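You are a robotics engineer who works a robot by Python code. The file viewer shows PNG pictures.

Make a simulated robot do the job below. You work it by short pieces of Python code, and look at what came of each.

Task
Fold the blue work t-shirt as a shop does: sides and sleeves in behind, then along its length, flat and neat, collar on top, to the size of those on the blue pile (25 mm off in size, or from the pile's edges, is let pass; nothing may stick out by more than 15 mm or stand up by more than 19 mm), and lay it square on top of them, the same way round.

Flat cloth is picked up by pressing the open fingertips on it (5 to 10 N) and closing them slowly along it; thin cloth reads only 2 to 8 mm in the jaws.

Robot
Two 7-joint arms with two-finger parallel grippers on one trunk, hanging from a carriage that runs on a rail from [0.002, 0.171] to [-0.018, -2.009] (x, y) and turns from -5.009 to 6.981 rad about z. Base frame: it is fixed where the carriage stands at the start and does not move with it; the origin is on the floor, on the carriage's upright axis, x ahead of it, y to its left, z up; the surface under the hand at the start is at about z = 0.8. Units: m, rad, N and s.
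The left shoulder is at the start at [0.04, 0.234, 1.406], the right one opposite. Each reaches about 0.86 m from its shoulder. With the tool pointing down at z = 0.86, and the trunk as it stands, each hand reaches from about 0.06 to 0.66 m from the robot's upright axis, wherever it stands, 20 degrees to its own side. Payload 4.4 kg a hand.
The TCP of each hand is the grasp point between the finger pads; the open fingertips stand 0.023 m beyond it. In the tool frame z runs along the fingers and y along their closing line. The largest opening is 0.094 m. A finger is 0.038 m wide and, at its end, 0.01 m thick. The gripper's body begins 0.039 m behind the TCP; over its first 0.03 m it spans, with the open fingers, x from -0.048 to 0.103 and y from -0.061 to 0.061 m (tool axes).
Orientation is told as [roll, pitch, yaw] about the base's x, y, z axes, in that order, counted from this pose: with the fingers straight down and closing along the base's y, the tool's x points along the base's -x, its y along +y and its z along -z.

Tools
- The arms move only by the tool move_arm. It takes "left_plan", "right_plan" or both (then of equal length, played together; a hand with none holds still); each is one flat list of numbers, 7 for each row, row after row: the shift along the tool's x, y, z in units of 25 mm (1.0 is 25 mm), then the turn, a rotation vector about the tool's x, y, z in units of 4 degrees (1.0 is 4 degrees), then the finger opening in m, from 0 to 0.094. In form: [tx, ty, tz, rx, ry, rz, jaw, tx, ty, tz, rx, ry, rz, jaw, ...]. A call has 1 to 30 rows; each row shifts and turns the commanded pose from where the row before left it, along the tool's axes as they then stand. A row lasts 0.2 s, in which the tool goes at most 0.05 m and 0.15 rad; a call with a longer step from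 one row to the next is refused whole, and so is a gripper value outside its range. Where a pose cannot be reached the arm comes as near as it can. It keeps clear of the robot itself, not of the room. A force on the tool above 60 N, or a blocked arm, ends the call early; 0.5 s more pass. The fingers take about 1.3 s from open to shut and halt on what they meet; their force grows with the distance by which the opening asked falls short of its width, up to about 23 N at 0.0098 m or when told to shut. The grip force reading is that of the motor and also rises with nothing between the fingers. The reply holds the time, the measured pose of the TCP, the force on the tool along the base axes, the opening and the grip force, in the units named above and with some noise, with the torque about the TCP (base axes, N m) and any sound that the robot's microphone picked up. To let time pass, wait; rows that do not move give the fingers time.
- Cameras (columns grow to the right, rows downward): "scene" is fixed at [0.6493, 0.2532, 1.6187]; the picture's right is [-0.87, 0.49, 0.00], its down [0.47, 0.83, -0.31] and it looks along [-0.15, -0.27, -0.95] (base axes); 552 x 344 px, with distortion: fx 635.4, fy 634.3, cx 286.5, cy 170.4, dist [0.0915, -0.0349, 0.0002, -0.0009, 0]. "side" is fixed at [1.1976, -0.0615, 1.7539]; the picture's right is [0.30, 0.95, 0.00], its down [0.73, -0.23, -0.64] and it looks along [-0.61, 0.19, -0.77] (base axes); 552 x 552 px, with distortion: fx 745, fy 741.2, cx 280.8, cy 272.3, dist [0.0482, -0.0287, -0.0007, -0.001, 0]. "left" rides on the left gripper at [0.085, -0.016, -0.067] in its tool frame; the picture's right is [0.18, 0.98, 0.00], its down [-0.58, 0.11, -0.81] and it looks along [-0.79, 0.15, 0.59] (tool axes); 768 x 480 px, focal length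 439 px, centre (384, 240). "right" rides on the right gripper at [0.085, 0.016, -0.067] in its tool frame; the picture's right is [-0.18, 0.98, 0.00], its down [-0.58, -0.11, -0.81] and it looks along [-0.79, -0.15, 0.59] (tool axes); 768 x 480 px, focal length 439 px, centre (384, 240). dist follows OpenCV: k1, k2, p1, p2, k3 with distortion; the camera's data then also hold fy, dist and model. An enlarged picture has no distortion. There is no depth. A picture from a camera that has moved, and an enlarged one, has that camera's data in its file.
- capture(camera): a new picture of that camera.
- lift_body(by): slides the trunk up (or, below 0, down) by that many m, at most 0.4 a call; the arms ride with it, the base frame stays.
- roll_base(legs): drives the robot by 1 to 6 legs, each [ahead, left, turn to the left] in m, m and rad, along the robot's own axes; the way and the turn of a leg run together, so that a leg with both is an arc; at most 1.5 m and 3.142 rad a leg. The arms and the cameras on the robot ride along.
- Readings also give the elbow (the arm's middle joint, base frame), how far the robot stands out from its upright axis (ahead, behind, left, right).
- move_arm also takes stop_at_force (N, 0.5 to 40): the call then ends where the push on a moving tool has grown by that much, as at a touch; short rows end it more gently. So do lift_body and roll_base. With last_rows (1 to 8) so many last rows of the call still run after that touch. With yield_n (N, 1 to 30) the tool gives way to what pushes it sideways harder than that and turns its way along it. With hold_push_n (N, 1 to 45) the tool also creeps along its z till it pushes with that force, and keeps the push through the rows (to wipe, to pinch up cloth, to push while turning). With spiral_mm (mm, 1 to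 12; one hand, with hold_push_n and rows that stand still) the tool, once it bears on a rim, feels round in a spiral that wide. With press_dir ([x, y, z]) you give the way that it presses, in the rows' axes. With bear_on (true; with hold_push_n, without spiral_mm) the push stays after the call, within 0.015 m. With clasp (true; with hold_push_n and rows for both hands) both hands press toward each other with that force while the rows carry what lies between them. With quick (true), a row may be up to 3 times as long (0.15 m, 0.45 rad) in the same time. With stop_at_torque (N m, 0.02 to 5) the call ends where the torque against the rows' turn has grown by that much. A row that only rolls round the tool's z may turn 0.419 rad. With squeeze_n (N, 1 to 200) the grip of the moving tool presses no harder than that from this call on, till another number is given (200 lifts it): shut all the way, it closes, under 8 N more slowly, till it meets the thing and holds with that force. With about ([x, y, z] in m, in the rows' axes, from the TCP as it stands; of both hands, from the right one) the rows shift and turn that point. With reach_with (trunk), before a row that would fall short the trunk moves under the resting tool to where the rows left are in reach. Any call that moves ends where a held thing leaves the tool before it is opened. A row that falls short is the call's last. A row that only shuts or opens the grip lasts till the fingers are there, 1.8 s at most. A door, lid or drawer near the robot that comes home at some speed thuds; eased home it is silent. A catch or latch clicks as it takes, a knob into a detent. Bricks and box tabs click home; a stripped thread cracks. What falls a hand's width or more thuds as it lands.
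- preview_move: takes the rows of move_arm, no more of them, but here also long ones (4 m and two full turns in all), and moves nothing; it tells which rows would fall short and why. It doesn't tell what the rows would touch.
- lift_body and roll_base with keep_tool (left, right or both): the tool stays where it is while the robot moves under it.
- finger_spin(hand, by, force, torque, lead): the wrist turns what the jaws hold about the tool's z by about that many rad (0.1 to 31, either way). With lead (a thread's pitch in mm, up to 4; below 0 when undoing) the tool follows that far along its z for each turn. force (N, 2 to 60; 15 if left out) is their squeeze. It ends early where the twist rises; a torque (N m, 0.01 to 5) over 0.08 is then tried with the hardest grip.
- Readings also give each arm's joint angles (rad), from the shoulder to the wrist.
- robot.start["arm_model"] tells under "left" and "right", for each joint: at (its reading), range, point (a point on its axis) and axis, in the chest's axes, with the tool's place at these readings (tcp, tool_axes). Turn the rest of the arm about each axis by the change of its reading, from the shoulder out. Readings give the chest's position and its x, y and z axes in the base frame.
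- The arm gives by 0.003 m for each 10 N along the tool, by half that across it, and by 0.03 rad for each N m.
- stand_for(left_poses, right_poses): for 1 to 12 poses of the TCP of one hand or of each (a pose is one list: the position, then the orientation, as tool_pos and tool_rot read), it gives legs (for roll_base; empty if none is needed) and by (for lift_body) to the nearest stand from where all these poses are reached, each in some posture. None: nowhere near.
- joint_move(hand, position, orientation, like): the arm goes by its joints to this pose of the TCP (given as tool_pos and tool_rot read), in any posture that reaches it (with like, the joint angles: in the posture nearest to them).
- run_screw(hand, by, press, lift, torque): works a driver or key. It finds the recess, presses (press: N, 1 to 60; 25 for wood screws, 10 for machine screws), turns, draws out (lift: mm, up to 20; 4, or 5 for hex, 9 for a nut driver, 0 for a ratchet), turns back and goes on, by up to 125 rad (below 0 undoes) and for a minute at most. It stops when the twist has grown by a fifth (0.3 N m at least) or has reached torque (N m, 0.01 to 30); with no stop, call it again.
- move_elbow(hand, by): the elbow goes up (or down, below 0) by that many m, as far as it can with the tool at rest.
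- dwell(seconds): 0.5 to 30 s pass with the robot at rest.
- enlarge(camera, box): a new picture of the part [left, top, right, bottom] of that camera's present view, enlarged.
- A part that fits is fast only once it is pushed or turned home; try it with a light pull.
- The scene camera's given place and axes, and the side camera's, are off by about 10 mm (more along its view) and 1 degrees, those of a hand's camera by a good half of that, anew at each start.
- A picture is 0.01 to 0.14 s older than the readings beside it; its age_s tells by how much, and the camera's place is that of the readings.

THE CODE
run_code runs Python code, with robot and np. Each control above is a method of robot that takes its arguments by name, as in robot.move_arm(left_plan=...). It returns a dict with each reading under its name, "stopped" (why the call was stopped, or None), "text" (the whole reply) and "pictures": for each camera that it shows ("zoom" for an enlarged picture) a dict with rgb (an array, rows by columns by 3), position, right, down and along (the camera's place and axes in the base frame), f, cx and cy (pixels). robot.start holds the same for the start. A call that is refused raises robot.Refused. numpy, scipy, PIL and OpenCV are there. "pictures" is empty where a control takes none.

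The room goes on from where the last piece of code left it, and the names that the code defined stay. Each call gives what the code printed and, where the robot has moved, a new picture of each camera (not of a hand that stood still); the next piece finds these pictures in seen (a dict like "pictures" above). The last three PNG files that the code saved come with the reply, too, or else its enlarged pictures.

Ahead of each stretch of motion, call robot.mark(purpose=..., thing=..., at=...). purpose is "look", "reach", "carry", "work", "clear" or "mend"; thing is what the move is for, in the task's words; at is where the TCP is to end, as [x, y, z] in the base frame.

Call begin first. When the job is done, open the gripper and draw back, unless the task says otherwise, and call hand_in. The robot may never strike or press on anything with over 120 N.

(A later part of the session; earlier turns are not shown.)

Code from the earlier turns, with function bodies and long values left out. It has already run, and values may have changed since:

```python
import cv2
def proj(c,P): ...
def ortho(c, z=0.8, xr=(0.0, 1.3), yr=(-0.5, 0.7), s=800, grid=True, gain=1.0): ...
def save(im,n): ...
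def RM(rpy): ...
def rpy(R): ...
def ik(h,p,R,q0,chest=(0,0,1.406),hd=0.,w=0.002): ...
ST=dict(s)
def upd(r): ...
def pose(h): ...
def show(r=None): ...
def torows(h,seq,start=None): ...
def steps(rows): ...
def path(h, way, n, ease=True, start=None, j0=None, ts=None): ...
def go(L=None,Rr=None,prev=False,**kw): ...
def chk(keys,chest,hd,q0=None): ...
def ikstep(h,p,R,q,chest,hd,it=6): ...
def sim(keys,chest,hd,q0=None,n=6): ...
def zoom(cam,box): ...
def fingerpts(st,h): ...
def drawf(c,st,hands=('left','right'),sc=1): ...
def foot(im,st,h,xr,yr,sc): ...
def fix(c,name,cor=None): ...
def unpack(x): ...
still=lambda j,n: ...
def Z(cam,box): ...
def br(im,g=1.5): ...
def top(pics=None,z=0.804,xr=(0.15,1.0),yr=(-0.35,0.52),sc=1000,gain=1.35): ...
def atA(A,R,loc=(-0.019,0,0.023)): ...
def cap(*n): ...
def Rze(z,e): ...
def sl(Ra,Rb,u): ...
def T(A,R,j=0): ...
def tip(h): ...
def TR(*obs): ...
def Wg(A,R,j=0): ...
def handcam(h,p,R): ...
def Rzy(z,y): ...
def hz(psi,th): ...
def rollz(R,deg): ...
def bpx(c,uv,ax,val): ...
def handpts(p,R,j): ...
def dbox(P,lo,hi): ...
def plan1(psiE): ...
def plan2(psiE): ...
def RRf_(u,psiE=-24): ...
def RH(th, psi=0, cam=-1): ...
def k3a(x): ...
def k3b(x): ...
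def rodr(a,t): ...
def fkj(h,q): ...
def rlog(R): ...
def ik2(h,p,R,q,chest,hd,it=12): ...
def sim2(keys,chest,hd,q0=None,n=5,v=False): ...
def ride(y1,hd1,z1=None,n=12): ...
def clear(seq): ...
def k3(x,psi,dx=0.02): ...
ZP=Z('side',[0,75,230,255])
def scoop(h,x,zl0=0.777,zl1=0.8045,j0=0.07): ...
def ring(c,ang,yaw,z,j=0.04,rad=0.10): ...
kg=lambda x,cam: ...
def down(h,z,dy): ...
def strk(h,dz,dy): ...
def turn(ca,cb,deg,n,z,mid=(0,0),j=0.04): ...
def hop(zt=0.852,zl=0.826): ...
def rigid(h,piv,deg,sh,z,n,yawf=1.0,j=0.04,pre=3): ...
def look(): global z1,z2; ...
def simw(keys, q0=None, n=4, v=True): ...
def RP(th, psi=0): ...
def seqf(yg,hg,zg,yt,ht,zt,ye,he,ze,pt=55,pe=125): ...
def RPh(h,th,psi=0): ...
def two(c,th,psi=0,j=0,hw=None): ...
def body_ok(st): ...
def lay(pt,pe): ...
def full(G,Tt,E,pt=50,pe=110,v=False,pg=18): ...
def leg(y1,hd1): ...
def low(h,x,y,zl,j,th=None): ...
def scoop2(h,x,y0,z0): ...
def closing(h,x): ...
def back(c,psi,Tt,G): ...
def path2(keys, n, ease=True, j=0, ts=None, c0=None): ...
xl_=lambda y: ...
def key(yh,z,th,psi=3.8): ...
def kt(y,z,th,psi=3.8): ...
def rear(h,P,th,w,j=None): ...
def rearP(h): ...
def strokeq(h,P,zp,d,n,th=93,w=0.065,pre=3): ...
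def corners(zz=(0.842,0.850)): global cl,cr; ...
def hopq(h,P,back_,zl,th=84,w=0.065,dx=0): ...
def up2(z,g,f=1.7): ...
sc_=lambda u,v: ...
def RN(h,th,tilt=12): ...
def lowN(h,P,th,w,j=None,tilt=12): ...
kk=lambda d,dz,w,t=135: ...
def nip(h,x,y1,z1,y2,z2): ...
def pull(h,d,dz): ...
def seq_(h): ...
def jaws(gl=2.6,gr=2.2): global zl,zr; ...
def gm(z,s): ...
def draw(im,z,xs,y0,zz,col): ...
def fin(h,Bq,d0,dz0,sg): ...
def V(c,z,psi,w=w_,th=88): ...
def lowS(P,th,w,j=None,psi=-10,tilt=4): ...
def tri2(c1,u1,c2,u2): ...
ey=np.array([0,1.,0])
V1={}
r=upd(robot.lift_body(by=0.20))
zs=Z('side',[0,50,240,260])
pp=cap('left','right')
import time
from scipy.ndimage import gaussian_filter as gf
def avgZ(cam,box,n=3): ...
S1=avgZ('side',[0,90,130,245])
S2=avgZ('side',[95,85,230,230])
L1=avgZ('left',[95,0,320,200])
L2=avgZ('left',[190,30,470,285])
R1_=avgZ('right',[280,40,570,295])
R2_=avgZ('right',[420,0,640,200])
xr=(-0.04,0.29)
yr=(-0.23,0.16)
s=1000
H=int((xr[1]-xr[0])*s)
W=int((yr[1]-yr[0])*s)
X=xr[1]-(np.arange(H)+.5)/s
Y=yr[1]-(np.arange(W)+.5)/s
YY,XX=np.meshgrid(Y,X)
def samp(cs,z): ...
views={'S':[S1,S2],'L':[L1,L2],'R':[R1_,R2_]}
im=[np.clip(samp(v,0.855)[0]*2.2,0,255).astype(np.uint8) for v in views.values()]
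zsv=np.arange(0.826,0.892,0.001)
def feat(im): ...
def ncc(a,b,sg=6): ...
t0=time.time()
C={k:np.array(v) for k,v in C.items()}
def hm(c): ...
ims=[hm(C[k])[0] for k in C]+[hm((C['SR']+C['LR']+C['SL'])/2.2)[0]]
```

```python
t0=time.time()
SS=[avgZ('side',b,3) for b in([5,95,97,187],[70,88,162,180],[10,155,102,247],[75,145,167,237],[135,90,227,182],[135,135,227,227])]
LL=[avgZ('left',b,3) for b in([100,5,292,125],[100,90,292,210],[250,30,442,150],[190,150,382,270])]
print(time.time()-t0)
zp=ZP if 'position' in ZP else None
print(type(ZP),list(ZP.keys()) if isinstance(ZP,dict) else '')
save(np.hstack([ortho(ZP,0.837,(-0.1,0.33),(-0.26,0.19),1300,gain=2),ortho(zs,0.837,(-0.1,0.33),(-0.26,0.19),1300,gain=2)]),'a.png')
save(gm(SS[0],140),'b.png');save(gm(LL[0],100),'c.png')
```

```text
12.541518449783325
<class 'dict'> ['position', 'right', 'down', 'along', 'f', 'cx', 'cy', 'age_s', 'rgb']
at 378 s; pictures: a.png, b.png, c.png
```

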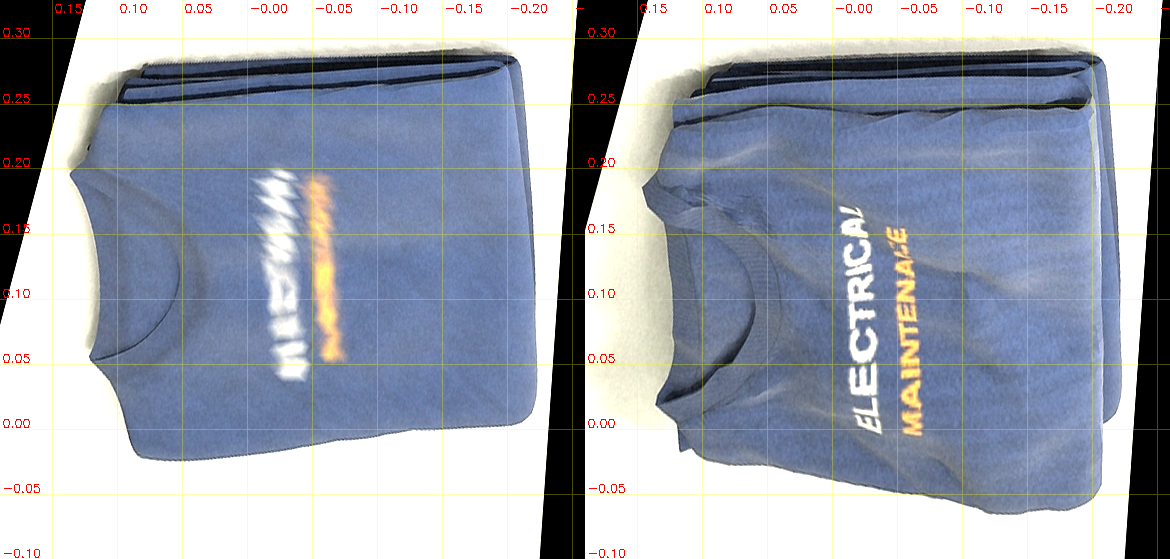

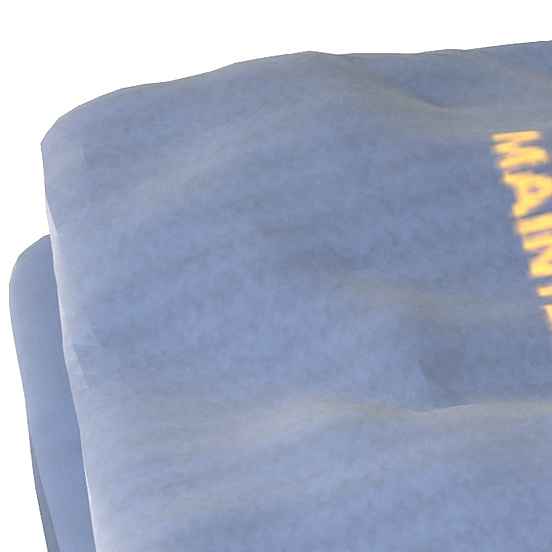

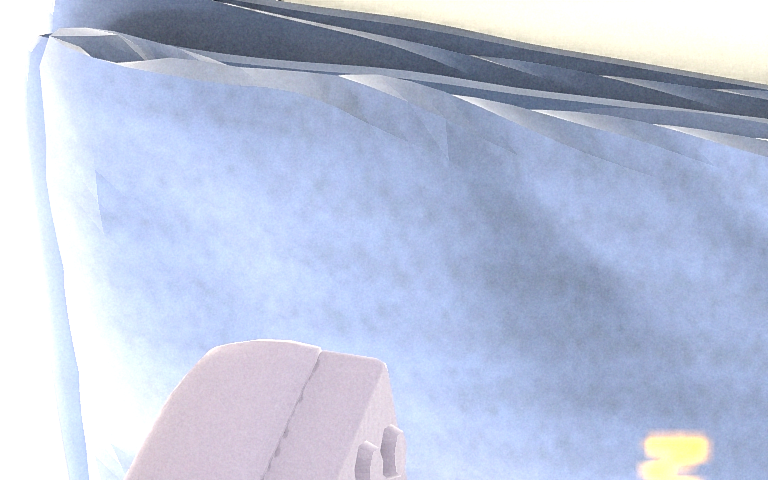

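```python
def grid(xr_,yr_,s_):
    global xr,yr,s,H,W,XX,YY
    xr,yr,s=xr_,yr_,s_
    H=int(round((xr[1]-xr[0])*s));W=int(round((yr[1]-yr[0])*s))
    X=xr[1]-(np.arange(H)+.5)/s;Y=yr[1]-(np.arange(W)+.5)/s;YY,XX=np.meshgrid(Y,X)
def sampg(cs,z,dy=0):
    out=np.zeros((H,W),np.float32);n=np.zeros((H,W),np.float32)
    zz=np.broadcast_to(z,XX.shape).ravel()
    for c in cs:
        if 'g' not in c:
            g=np.log(np.float32(c['rgb']).mean(2)+5);c['g']=np.float32(np.clip(gf(g,1.2)-gf(g,6),-0.025,0.025))
            c['ok']=np.float32(gf(np.float32((c['rgb'][...,2]>c['rgb'][...,0]*1.35)),3)>0.9)
        uv=np.nan_to_num(proj(c,np.c_[XX.ravel(),YY.ravel()+dy,zz]),nan=-10).astype(np.float32)
        h_,w_=c['g'].shape;u=uv[:,0].reshape(H,W);v=uv[:,1].reshape(H,W)
        m=np.clip(np.minimum(np.minimum(u,w_-1-u),np.minimum(v,h_-1-v))/30,0,1)*cv2.remap(c['ok'],u,v,cv2.INTER_LINEAR)
        out+=cv2.remap(c['g'],u,v,cv2.INTER_LINEAR)*m;n+=m
    return out/np.maximum(n,1e-6),n>0.01
def sgm(C,p1=0.05,p2=0.9):
    S=np.zeros_like(C)
    for ax in(1,2):
        for rev in(0,1):
            c=np.moveaxis(C,ax,0);c=c[::-1] if rev else c;Lr=np.zeros_like(c);Lr[0]=c[0]
            for i in range(1,len(c)):
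                p=Lr[i-1];m=p.min(0);b=p.copy()
                for k in(1,2,3):
                    b[k:]=np.minimum(b[k:],p[:-k]+p1*k**1.5);b[:-k]=np.minimum(b[:-k],p[k:]+p1*k**1.5)
                Lr[i]=c[i]+np.minimum(b,m+p2)-m
            Lr=Lr[::-1] if rev else Lr;S+=np.moveaxis(Lr,0,ax)
    return S
def sweep(A,B,dy=0,zsv=np.arange(0.826,0.90,0.001),sg=4):
    C=[];M=[]
    for z in zsv:
        a,ma=sampg(A,z);b,mb=sampg(B,z,dy);m=ma&mb
        C.append((ncc(a*m,b*m,sg)*m)[::3,::3]);M.append(m[::3,::3])
    C=np.array(C,np.float32);S=sgm(1-C,0.12,3.0);k=S.argmin(0)
    return zsv[k],np.take_along_axis(C,k[None],0)[0]
def tab(zi,cf,th=0.3,xs=None):
    ys=np.arange(0.12,-0.21,-0.02);ys=[y for y in ys if yr[0]<y<yr[1]]
    print('x\\y  ',' '.join('%5.2f'%y for y in ys))
    for x in (xs if xs is not None else np.arange(0.25,-0.02,-0.02)):
        if not xr[0]<x<xr[1]: continue
        i=int((xr[1]-x)*s/3);print('%5.2f'%x,' '.join(('%5d'%round(zi[i,int((yr[1]-y)*s/3)]*1000) if cf[i,int((yr[1]-y)*s/3)]>th else '    .') for y in ys))
def col(zi,cf,th=0.3):
    im=cv2.applyColorMap(np.clip((zi-0.83)/0.06*255,0,255).astype(np.uint8),cv2.COLORMAP_JET)[...,::-1].copy();im[cf<th]//=4
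    return cv2.resize(im,None,fx=5,fy=5,interpolation=cv2.INTER_NEAREST)
grid((-0.03,0.28),(-0.22,0.14),1000)
t0=time.time()
zi,cf=sweep(SS,LL);print(time.time()-t0);tab(zi,gf(cf,1))
save(col(zi,gf(cf,1)),'a.png')
```

```text
3.7409698963165283
x\y    0.12  0.10  0.08  0.06  0.04  0.02 -0.00 -0.02 -0.04 -0.06 -0.08 -0.10 -0.12 -0.14 -0.16 -0.18 -0.20
 0.25     .     .     .   838     .   834   839   841     .     .     .   835   836     .     .     .     .
 0.23     .     .     .     .     .     .   847     .     .   863   877   877   877     .     .     .     .
 0.21     .     .     .   845   846     .     .   859   844     .   844   845     .     .     .     .     .
 0.19     .     .     .     .     .     .   863     .     .     .   866   874     .     .     .     .     .
 0.17     .     .     .     .     .     .   842     .     .     .   846   847     .     .     .     .     .
 0.15     .     .     .     .     .   832     .     .   855     .     .     .     .     .     .     .     .
 0.13     .     .     .     .     .     .   838     .   850     .     .     .   826     .     .     .     .
 0.11     .     .     .   839     .     .     .     .   861     .     .     .   844     .     .     .     .
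 0.09     .     .     .     .     .     .     .     .     .     .     .     .     .     .     .     .     .
 0.07     .     .     .     .     .     .   836     .     .     .     .     .   836     .     .     .     .
 0.05     .     .     .     .     .     .     .     .     .     .   873     .     .     .     .     .     .
 0.03     .     .   849   849   847     .     .     .     .     .     .     .   833     .     .   855     .
 0.01     .     .   851   842     .     .     .     .     .     .   871     .     .     .     .     .     .
-0.01     .     .     .     .     .     .     .     .     .     .     .     .     .   838     .     .     .
at 378 s; pictures: a.png
```

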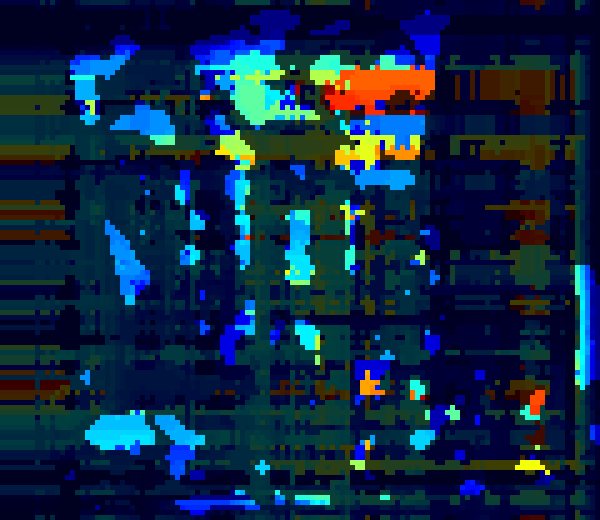

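```python
def patch(A,B,x,y,hw=0.012,zs_=np.arange(0.835,0.90,0.0007),dm=0.006):
    out=[]
    for z in zs_:
        grid((x-hw,x+hw),(y-hw,y+hw),2000);a,ma=sampg(A,z)
        grid((x-hw,x+hw),(y-hw-dm,y+hw+dm),2000);b,mb=sampg(B,z)
        if ma.mean()<0.7 or mb.mean()<0.6: out.append(np.zeros(b.shape[1]-a.shape[1]+1));continue
        out.append(cv2.matchTemplate(np.float32(b),np.float32(a),cv2.TM_CCOEFF_NORMED)[0])
    out=np.array(out);i,j=np.unravel_index(out.argmax(),out.shape)
    return round(zs_[i],4),round(dm-j/2000,4),round(float(out.max()),2)
for x in(0.015,0.04,0.065):
    print(x,[(y,)+patch(SS,LL,x,y) for y in(-0.18,-0.15,-0.12,-0.09,0.02,0.05)])
grid((-0.02,0.08),(-0.21,-0.05),4000)
save(np.vstack([np.clip(128+sampg(v,0.878)[0]*5000,0,255).astype(np.uint8) for v in(SS,LL)]),'a.png')
```

```text
0.015 [(-0.18, np.float64(0.8721), np.float64(-0.002), 0.25), (-0.15, np.float64(0.8791), np.float64(0.0035), 0.18), (-0.12, np.float64(0.8476), np.float64(0.0055), 0.25), (-0.09, np.float64(0.8476), np.float64(0.001), 0.21), (0.02, np.float64(0.8616), np.float64(0.0055), 0.25), (0.05, np.float64(0.8399), np.float64(0.006), 0.21)]
0.04 [(-0.18, np.float64(0.8791), np.float64(0.001), 0.46), (-0.15, np.float64(0.8476), np.float64(0.002), 0.25), (-0.12, np.float64(0.8574), np.float64(0.0), 0.29), (-0.09, np.float64(0.8651), np.float64(-0.0025), 0.26), (0.02, np.float64(0.8749), np.float64(-0.006), 0.21), (0.05, np.float64(0.8658), np.float64(-0.0035), 0.3)]
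0.065 [(-0.18, np.float64(0.835), np.float64(-0.0035), 0.21), (-0.15, np.float64(0.835), np.float64(0.006), 0.0), (-0.12, np.float64(0.863), np.float64(0.0005), 0.19), (-0.09, np.float64(0.8833), np.float64(0.001), 0.36), (0.02, np.float64(0.8889), np.float64(0.0015), 0.18), (0.05, np.float64(0.8868), np.float64(0.0025), 0.13)]
at 378 s; pictures: a.png
```

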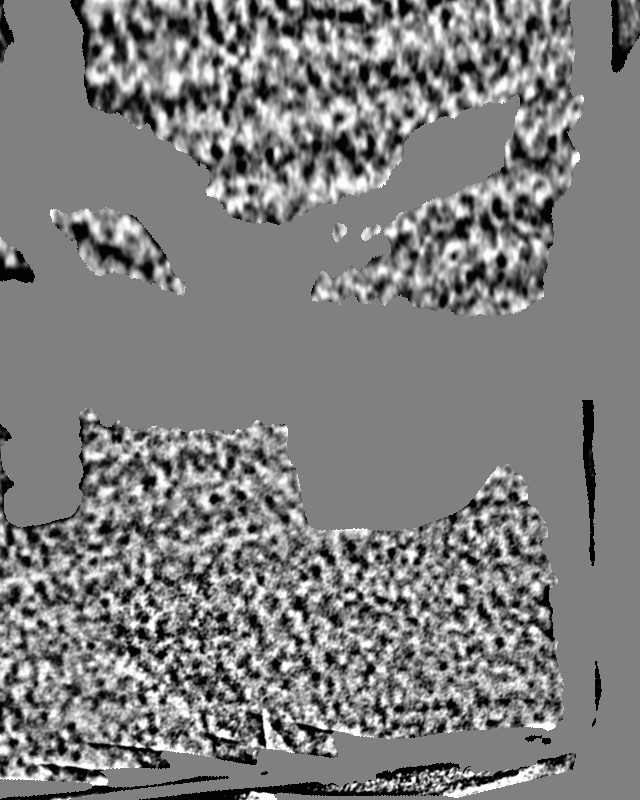

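```python
save(gm(V1['Lb'],75),'a.png')
c=Z('left',[100,0,230,60]);save(gm(c,70),'b.png')
c2=Z('side',[5,170,85,250]);save(gm(c2,120),'c.png')
print(V1['Lb']['position'],LL[0]['position'])
```

```text
[-0.09749732 -0.02316076  1.10855932] [-0.09689939 -0.02246532  1.30776109]
at 378 s; pictures: a.png, b.png, c.png
```

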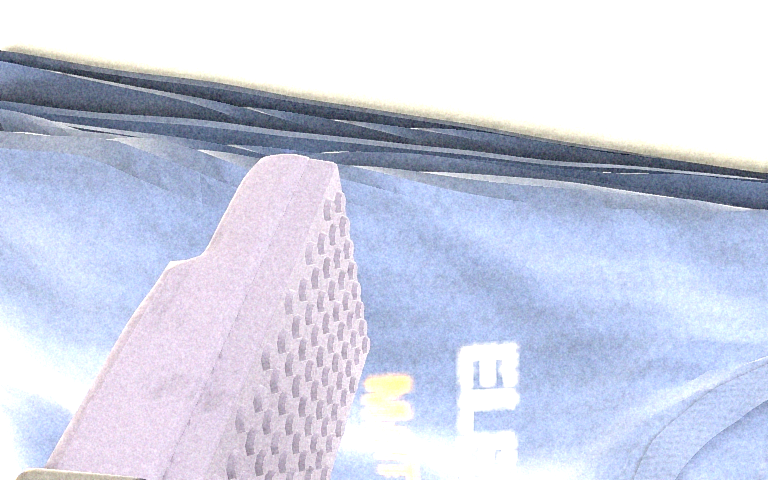

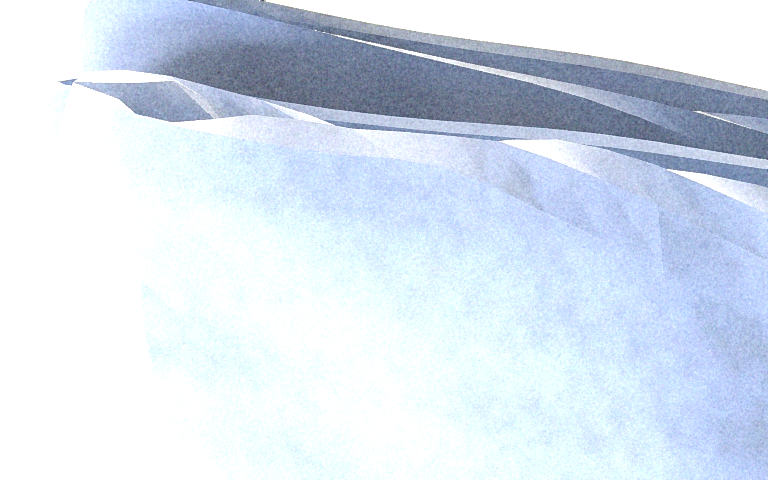

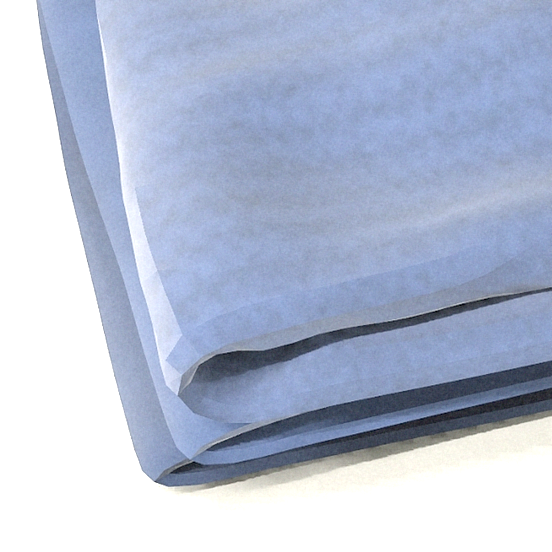

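```python
cA=V1['Lb'];cB=avgZ('left',[95,0,320,140],2)
rows=[]
for y in(-0.17,-0.15,-0.125,-0.10,-0.04):
    xs=np.arange(-0.035,0.025,0.00015);blk=[]
    for z in np.arange(0.895,0.815,-0.005):
        for c,g in((cA,3.2),(cB,2.8)):
            uv=proj(c,np.c_[xs,np.full(xs.size,y),np.full(xs.size,z)]).astype(np.float32)
            v=cv2.remap(cv2.GaussianBlur(np.float32(c['rgb']),(5,1),0),uv[None,:,0],uv[None,:,1],cv2.INTER_LINEAR)
            blk.append(np.repeat(np.clip(v*g,0,255).astype(np.uint8),20,0))
        b=np.zeros((3,xs.size,3),np.uint8);b[...,0]=255;blk.append(b)
    im=np.vstack(blk).copy()
    for i,z in enumerate(np.arange(0.895,0.815,-0.005)): cv2.putText(im,'%d'%round(z*1000),(365,i*43+25),0,0.45,(255,0,0),1)
    cv2.putText(im,'y %.3f'%y,(2,12),0,0.45,(255,0,0),1)
    for x in(-0.02,-0.01,0,0.01): cv2.line(im,(int((x+0.035)/0.00015),0),(int((x+0.035)/0.00015),8),(255,0,0),1)
    rows.append(im)
save(np.hstack(rows[:3]),'a.png');save(np.hstack(rows[3:]),'b.png')
```

```text
at 378 s; pictures: a.png, b.png
```

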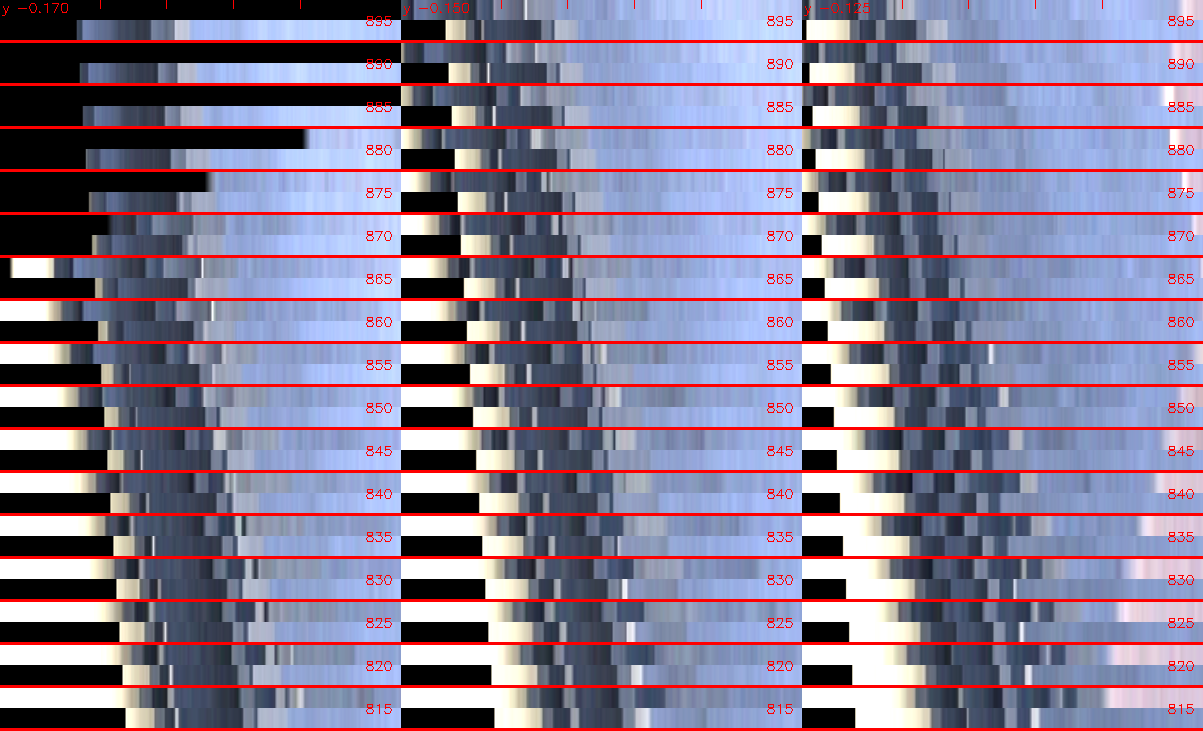

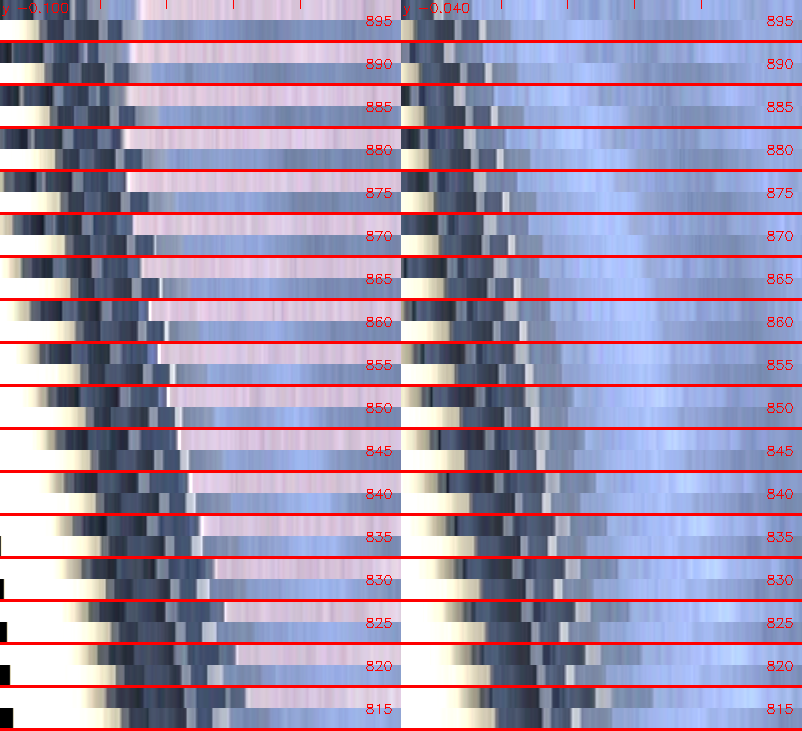

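```python
RV=RPh('left',90,0)
print(simw([(-0.357,1.416,1.373,((0.0,-0.10,1.03),rodr(ey,np.radians(8))@RV),None),(-0.357,1.416,1.373,((0.035,-0.125,0.95),RV),None),(-0.357,1.416,1.373,((0.035,-0.125,0.88),RV),None),(-0.357,1.416,1.373,((0.09,-0.125,0.88),RV),None),(-0.357,1.416,1.373,((0.2,-0.125,0.88),RV),None)])[1])
SIL0=SS[0]
```

```text
l [-0.36  1.42  1.37] [ 0.   -0.1   1.03] [-0.14  0.   -0.99] err 0.000 mar 0.23 q [ 1.63  0.06 -2.27  2.25  1.26 -1.1   0.83] elb [-0.17  0.09  1.38]
r [-0.36  1.42  1.37] [0.299 0.03  1.219] [ 0.32 -0.17 -0.93] err 0.000 mar 9.00 q [ 1.86  0.77 -1.94  2.08 -1.46  1.7   2.79] elb [ 0.51 -0.11  1.44]
l [-0.36  1.42  1.37] [ 0.035 -0.125  0.95 ] [ 0.  0. -1.] err 0.000 mar 0.28 q [ 1.35  0.05 -2.27  2.11  0.96 -1.12  0.86] elb [-0.17  0.07  1.27]
r [-0.36  1.42  1.37] [0.299 0.03  1.219] [ 0.32 -0.17 -0.93] err 0.000 mar 9.00 q [ 1.86  0.77 -1.94  2.08 -1.46  1.7   2.79] elb [ 0.51 -0.11  1.44]
l [-0.36  1.42  1.37] [ 0.035 -0.125  0.88 ] [ 0.  0. -1.] err 0.000 mar 0.29 q [ 1.15  0.1  -2.26  1.93  0.85 -1.13  0.74] elb [-0.19  0.05  1.2 ]
r [-0.36  1.42  1.37] [0.299 0.03  1.219] [ 0.32 -0.17 -0.93] err 0.000 mar 9.00 q [ 1.86  0.77 -1.94  2.08 -1.46  1.7   2.79] elb [ 0.51 -0.11  1.44]
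l [-0.36  1.42  1.37] [ 0.09  -0.125  0.88 ] [ 0.  0. -1.] err 0.000 mar 0.33 q [ 1.09  0.01 -2.17  1.8   0.91 -1.18  0.66] elb [-0.16  0.04  1.18]
r [-0.36  1.42  1.37] [0.299 0.03  1.219] [ 0.32 -0.17 -0.93] err 0.000 mar 9.00 q [ 1.86  0.77 -1.94  2.08 -1.46  1.7   2.79] elb [ 0.51 -0.11  1.44]
l [-0.36  1.42  1.37] [ 0.2   -0.125  0.88 ] [ 0.  0. -1.] err 0.000 mar 0.20 q [ 0.97 -0.2  -2.01  1.46  0.99 -1.26  0.47] elb [-0.08 -0.01  1.16]
r [-0.36  1.42  1.37] [0.299 0.03  1.219] [ 0.32 -0.17 -0.93] err 0.000 mar 9.00 q [ 1.86  0.77 -1.94  2.08 -1.46  1.7   2.79] elb [ 0.51 -0.11  1.44]
[ 0.     0.199  0.09  -0.238]
at 378 s; pictures: none, as the robot has not moved
```

```python
L=path('left',[((-0.012,-0.115,0.99),rodr(ey,np.radians(6))@RV,0.094)],10)
p=go(L,prev=True)
robot.mark(purpose='reach',thing='blue work t-shirt',at=[0.035,-0.125,0.90])
go(L)
boxes=([230,0,540,194],[230,150,540,344],[0,0,310,194],[458,0,768,194])
W1=[avgZ('left',b,2) for b in boxes]
L=path('left',[((0.012,-0.122,0.96),rodr(ey,np.radians(3))@RV,0.094)],3)
go(L)
W2=[avgZ('left',b,2) for b in boxes]
save(np.hstack([gm(W1[0],110),gm(W1[1],110)]),'a.png');save(np.hstack([gm(W2[0],110),gm(W2[1],110)]),'b.png')
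```

```text
{'left_plan': (np.float64(0.0322), np.float64(0.032), 10)}
every row is in reach
{'left_plan': (np.float64(0.0322), np.float64(0.032), 10)}
t 380.2 stopped None base [-0.002, -0.3573, 1.416] chest [-0.0028, -0.3574, 1.372]
  left [-0.0118, -0.1158, 0.9904] [0.0, 5.9, 0.0] F [0.8, -0.9, 0.1] w 0.0928 g 0.1 elb [-0.183, 0.088, 1.325] q [1.501, 0.094, -2.314, 2.25, 1.08, -1.129, 0.878]
  right [0.3006, 0.0294, 1.2192] [8.0, 20.0, 174.6] F [1.8, 1.4, -1.5] w 0.0941 g 0.0 elb [0.516, -0.115, 1.444] q [1.862, 0.775, -1.939, 2.077, -1.461, 1.705, 2.786]
{'left_plan': (np.float64(0.016), np.float64(0.021), 3)}
t 381.2 stopped None base [-0.002, -0.3573, 1.416] chest [-0.0029, -0.3574, 1.3731]
  left [0.0118, -0.1214, 0.9603] [-0.1, 3.2, -0.1] F [0.4, 1.4, 2.2] w 0.0928 g 0.0 elb [-0.183, 0.08, 1.28] q [1.375, 0.094, -2.279, 2.157, 1.0, -1.154, 0.845]
  right [0.3005, 0.0294, 1.2192] [8.0, 19.9, 174.6] F [1.8, 1.6, -1.5] w 0.0941 g 0.0 elb [0.516, -0.115, 1.445] q [1.861, 0.775, -1.941, 2.077, -1.463, 1.703, 2.787]
at 381 s; pictures: scene, left, side, a.png, b.png
```

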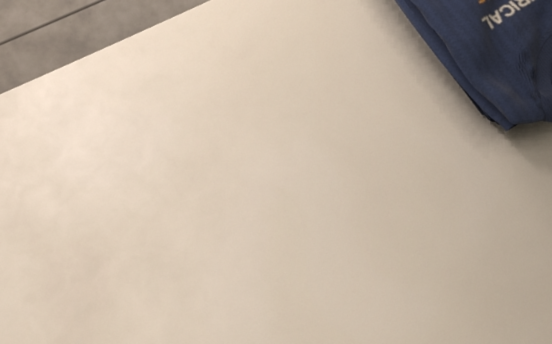

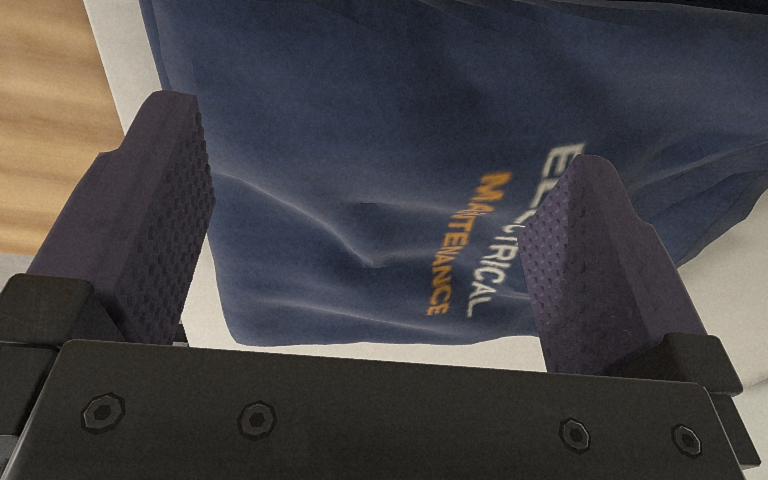

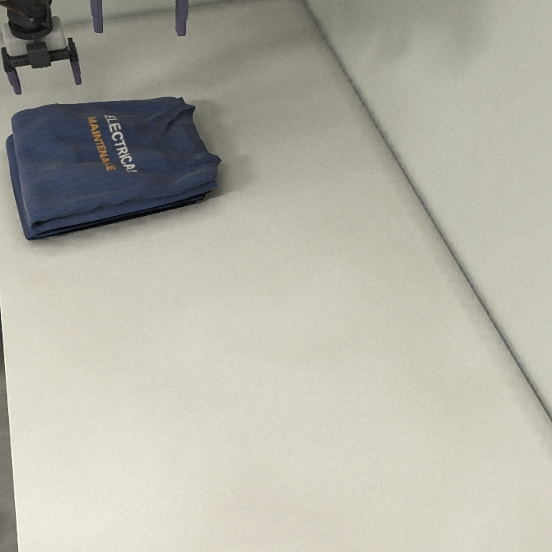

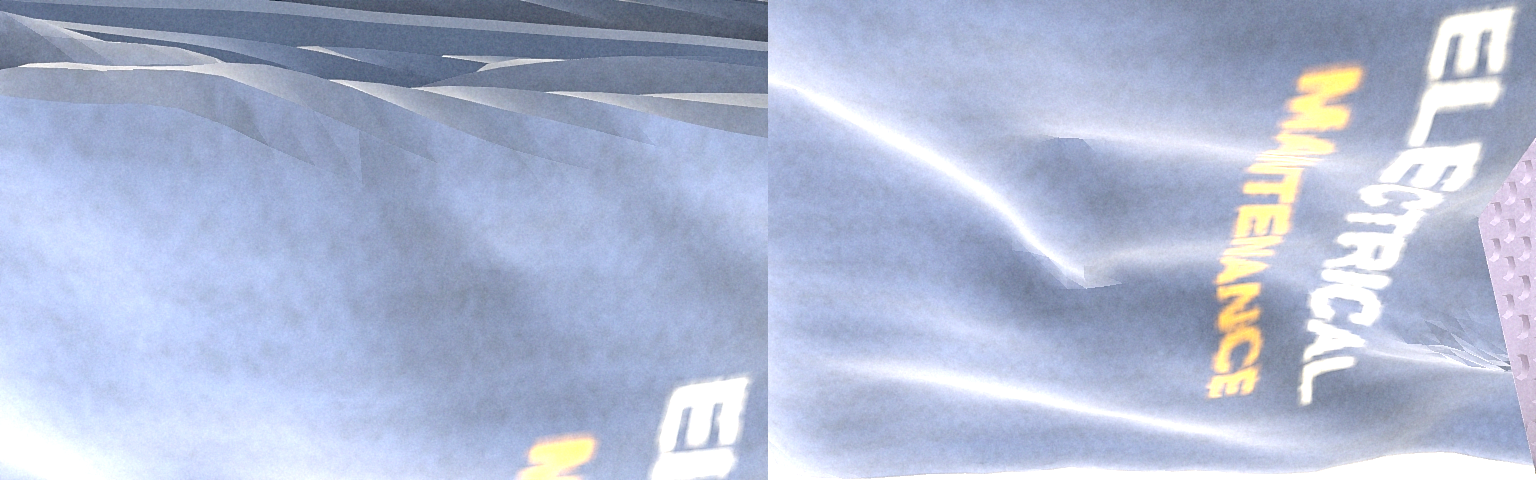

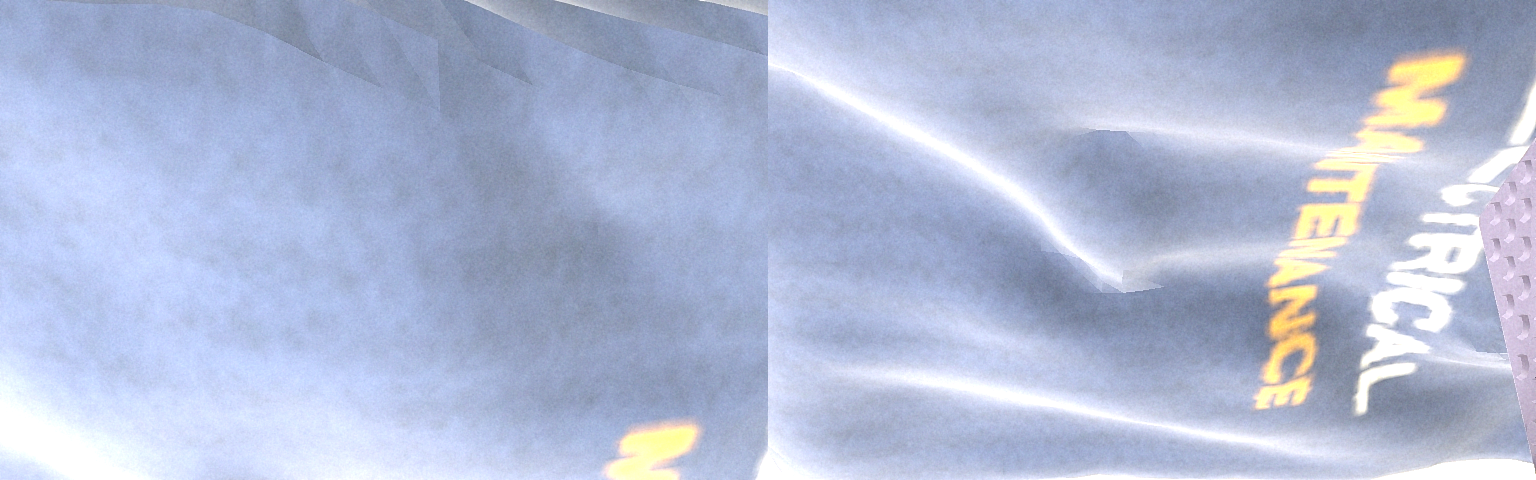

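```python
def prep(c,s1,s2):
    g=np.log(np.float32(c['rgb']).mean(2)+5);c['g']=np.float32(np.clip(gf(g,s1)-gf(g,s2),-0.02,0.02))
    r_=gf(np.float32(c['rgb']),(2,2,0))
    c['ok']=np.float32(gf(np.float32((r_[...,2]>r_[...,0]*1.12)&(r_[...,1]>r_[...,0]*1.03)),3)>0.9)
for c in W1+W2: prep(c,2.5,14)
for c in LL: prep(c,1.8,10)
for c in SS: prep(c,1.5,8)
RR2=[avgZ('right',b,3) for b in([440,0,632,120],[400,90,592,210],[400,160,592,280],[280,60,472,180],[280,170,472,290])]
for c in RR2: prep(c,1.8,10)
grid((-0.03,0.28),(-0.22,0.14),1000)
ims=[]
for nm,A,B in(('W1-LL',W1,LL),('W2-LL',W2,LL),('W1-W2',W1,W2),('W1-SS',W1,SS)):
    zi,cf=sweep(A,B);print(nm);tab(zi,gf(cf,1));ims.append(col(zi,gf(cf,1)))
save(np.vstack([np.hstack(ims[:2]),np.hstack(ims[2:])]),'a.png')
```

```text
W1-LL
x\y    0.12  0.10  0.08  0.06  0.04  0.02 -0.00 -0.02 -0.04 -0.06 -0.08 -0.10 -0.12 -0.14 -0.16 -0.18 -0.20
 0.25     .     .     .     .   845   848   852   859   861   862   862   864   866     .     .     .     .
 0.23     .     .     .   856     .     .     .   858   864   862   864   865   828     .     .     .     .
 0.21     .     .     .     .     .   857   849   866   866   863   864   861     .     .     .     .     .
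 0.19     .     .     .     .   847   875   852   872   876   877   871   874     .     .     .     .     .
 0.17     .     .     .     .     .   857   857   857   858   867   868   870     .     .     .     .     .
 0.15     .     .     .     .     .   855   856   856   852     .   861   862     .     .     .     .     .
 0.13     .     .     .     .     .     .   856   900   857     .   861   868     .     .     .     .     .
 0.11     .     .     .     .     .     .   859     .   860     .   863   866   861     .     .     .     .
 0.09     .     .     .     .     .     .     .   827   855     .     .   826   869     .     .     .   839
 0.07     .     .     .     .     .     .     .   869   873     .   877   879   878     .     .     .     .
 0.05   835   843   845   846     .     .     .   869   869   869   880   883   883     .   878   875     .
 0.03     .   845   845   845   845   847   852   858   866   868   873   882   884   882   878   876   867
 0.01     .   847   849   849   849   849   852   856   862   865   868   876   882   882   879   878   869
-0.01     .   847   847   847   851   852   856   860   860   863   869   874   877   850   846     .     .
W2-LL
x\y    0.12  0.10  0.08  0.06  0.04  0.02 -0.00 -0.02 -0.04 -0.06 -0.08 -0.10 -0.12 -0.14 -0.16 -0.18 -0.20
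 0.25     .     .     .     .   839   846     .   860   860   860   862   863   863     .     .     .     .
 0.23     .     .     .     .     .   856     .   857   865   863   859   837   833     .     .     .     .
 0.21     .     .     .     .     .   856   847   866   865   863   863   862   840     .     .     .     .
 0.19     .     .     .     .     .   870   875   873   876   874   870   873     .     .     .     .     .
 0.17     .     .     .     .     .     .   856   857   857   886   868   870     .     .     .     .     .
 0.15     .     .     .     .     .     .     .   885   853     .   861   863     .     .     .     .     .
 0.13     .     .     .     .     .     .     .   833   850     .   861   867     .     .     .     .     .
 0.11     .     .     .     .     .     .     .     .   859     .   863   867   862     .     .     .     .
 0.09     .     .     .     .     .     .     .   829   860     .   830   831   829     .     .     .   840
 0.07     .     .     .   846     .     .     .   854   858     .   877   878   878     .     .     .     .
 0.05     .   843     .     .     .     .     .     .   872   869   879   883   883     .   877   875     .
 0.03     .     .   845   845   845   848   852   856   866   868   873   881   884   882   877   876   874
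 0.01     .     .     .   847   849   849   852   856   863   865   868   876   882   882   878   877   876
-0.01     .     .     .     .   851   853   856   859   859   862   868   873   877   876     .     .     .
W1-W2
x\y    0.12  0.10  0.08  0.06  0.04  0.02 -0.00 -0.02 -0.04 -0.06 -0.08 -0.10 -0.12 -0.14 -0.16 -0.18 -0.20
 0.25     .     .     .   836   838   833   837   835   858   858   857   858   858   858   858   858   840
 0.23     .     .     .     .   845   843   843   841   866   866   865   865   866   863   865   864   838
 0.21     .     .     .     .     .   847   849   862   862   863   862   872   869   865   866   863   829
 0.19     .     .     .     .     .   858   853   871   872   875   869   869   868   866   864   865     .
 0.17     .     .     .     .     .     .   851   878   877   864   868   869   870   866   862   863     .
 0.15     .     .     .     .     .     .   851   890   865   899   864   865   865   865   863   864     .
 0.13     .     .     .     .     .     .     .   828   859   833   861   863   869   862   862   862   826
 0.11     .     .     .     .     .     .     .   830   860   896   861   863   865   858   861   859   827
 0.09     .     .     .     .     .     .     .   828   860   890   871   869   871   869   864   870   835
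 0.07     .   836   831     .     .     .     .   828   871   896   875   875   875   874   873   871   842
 0.05     .   842   844   843   831   839   846   843   867   865   875   878   879   879   879   876   836
 0.03     .     .   837   846   846   847   852   859   864   865   871   876   877   877   864   877   856
 0.01     .     .     .   847   849   849   852   856   863   865   871   875   877   875   875   875   871
-0.01     .     .     .     .   851   852   855   858   863   865   871   876   880   883   894   894     .
W1-SS
x\y    0.12  0.10  0.08  0.06  0.04  0.02 -0.00 -0.02 -0.04 -0.06 -0.08 -0.10 -0.12 -0.14 -0.16 -0.18 -0.20
 0.25     .     .     .   826     .     .   846   844     .     .     .   835     .     .     .   828   830
 0.23     .     .     .   832     .     .   853   851   865     .     .   846   844   842   841   839     .
 0.21     .     .     .     .   870   869   872   861   883   832   835   853   838     .   841   851     .
 0.19     .     .     .     .   856   865   868   875   874   875   877   875   872   868   866   865     .
 0.17     .     .     .     .     .   838   852   856   864   852   859   866   867     .   862   866     .
 0.15     .     .     .     .     .   834   863   893   854   827   851   851     .   875   859   870     .
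 0.13     .     .     .     .     .     .   861   900   861     .   829   858   844   866   859   862     .
 0.11     .     .     .     .     .     .     .   838   856     .   847   830   846   827   826   877     .
 0.09     .     .     .     .     .     .   837   835   854     .   843   831   847   834   830   836   829
 0.07   826     .     .     .     .     .     .   828   854   898   848   850   852   834   829   841   826
 0.05   829   837   830   842   832   835   837   839   862     .   858   885   871   877   860   877   834
 0.03   833   838   830   842   830   841   836   889   868   894   896     .   887   885   880   879   846
 0.01   832   845   830   835   833   849   853     .   866   861   858   868   872   871   837   875   829
-0.01     .   840   834   849   837   845   849   849   849   857   856   863     .   872   873   873     .
at 381 s; pictures: a.png
```

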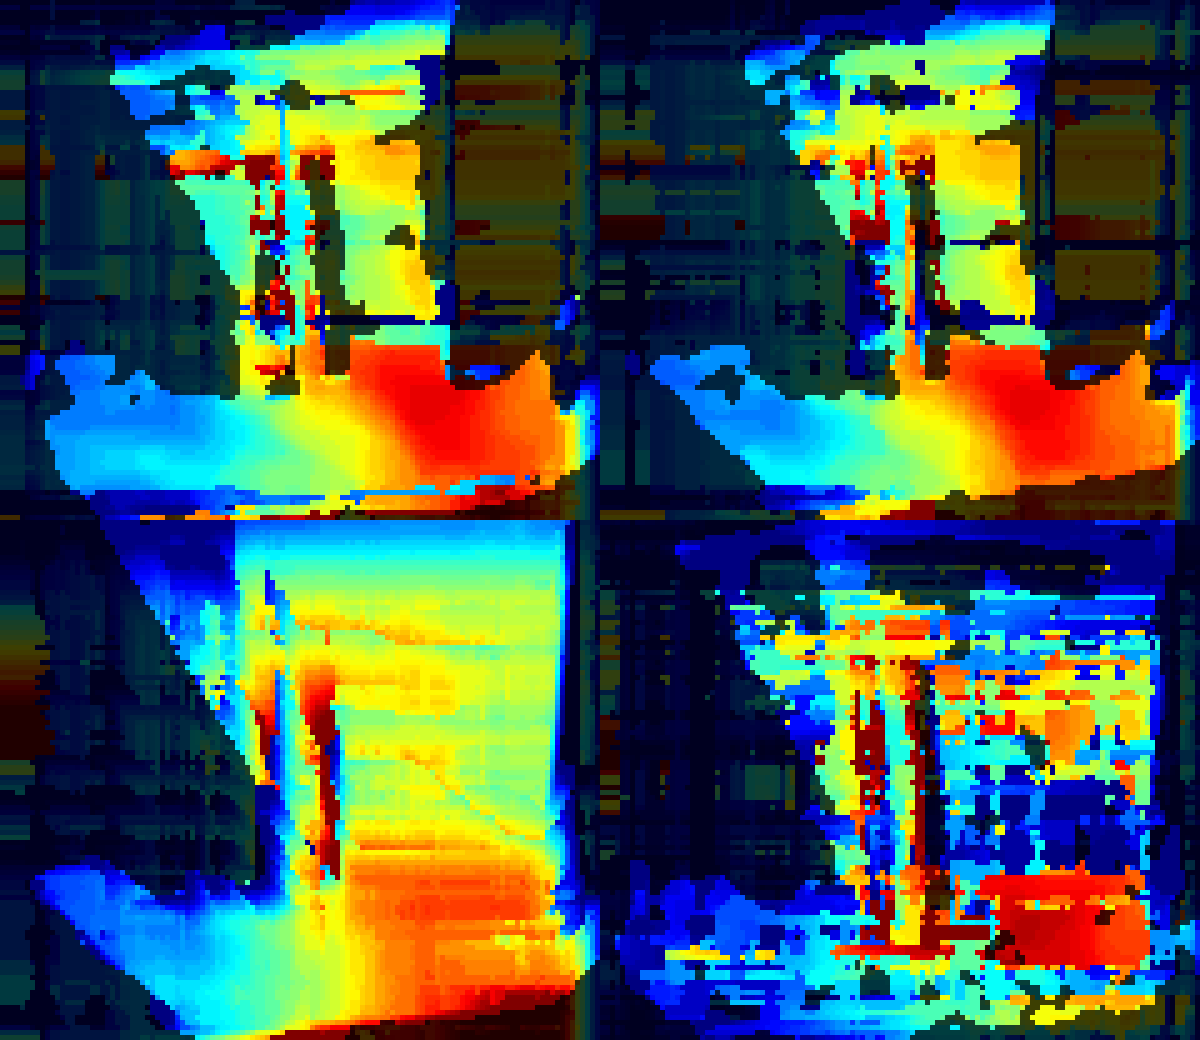

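```python
L=path('left',[((0.033,-0.128,0.915),RV,0.04)],4)
robot.mark(purpose='work',thing='blue work t-shirt',at=[0.033,-0.128,0.868])
go(L)
F0=np.array(ST['left_force'])
L=path('left',[((0.033,-0.128,0.866),RV,0.04)],6,ease=False,j0=0.04)
go(L,stop_at_force=12)
r=upd(robot.dwell(seconds=0.5));print(F0,r['left_mean force'],tip('left'))
save(gm(Z('side',[0,70,130,200]),140),'a.png');save(gm(cap('left')['left'],120),'b.png')
```

```text
{'left_plan': (np.float64(0.015), np.float64(0.017), 4)}
t 382.6 stopped None base [-0.002, -0.3573, 1.416] chest [-0.0029, -0.3574, 1.3734]
  left [0.0328, -0.1277, 0.9154] [0.1, -0.3, 0.0] F [1.0, -1.0, -1.6] w 0.0403 g 0.0 elb [-0.186, 0.063, 1.229] q [1.23, 0.094, -2.264, 2.035, 0.878, -1.145, 0.803]
  right [0.3005, 0.0295, 1.2192] [8.0, 19.9, 174.6] F [2.3, 0.5, -1.0] w 0.0941 g 0.0 elb [0.516, -0.115, 1.445] q [1.861, 0.775, -1.941, 2.077, -1.463, 1.703, 2.787]
{'left_plan': (np.float64(0.0082), np.float64(0.001), 6)}
t 385.0 stopped None base [-0.002, -0.3573, 1.416] chest [-0.003, -0.3573, 1.3721]
  left [0.0334, -0.1281, 0.8672] [-0.3, 0.0, 0.0] F [-0.8, 0.7, 3.7] w 0.04 g 0.1 elb [-0.203, 0.041, 1.181] q [1.087, 0.131, -2.231, 1.906, 0.815, -1.148, 0.696]
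  right [0.3005, 0.0295, 1.2191] [8.0, 19.9, 174.6] F [1.9, 1.1, -0.4] w 0.0941 g 0.0 elb [0.516, -0.115, 1.444] q [1.862, 0.775, -1.939, 2.077, -1.461, 1.705, 2.786]
[ 1.  -1.  -1.6] [-0.77, 0.83, 3.18] [ 0.0333     -0.128215    0.84400029]
at 387 s; pictures: scene, left, side, a.png, b.png
```

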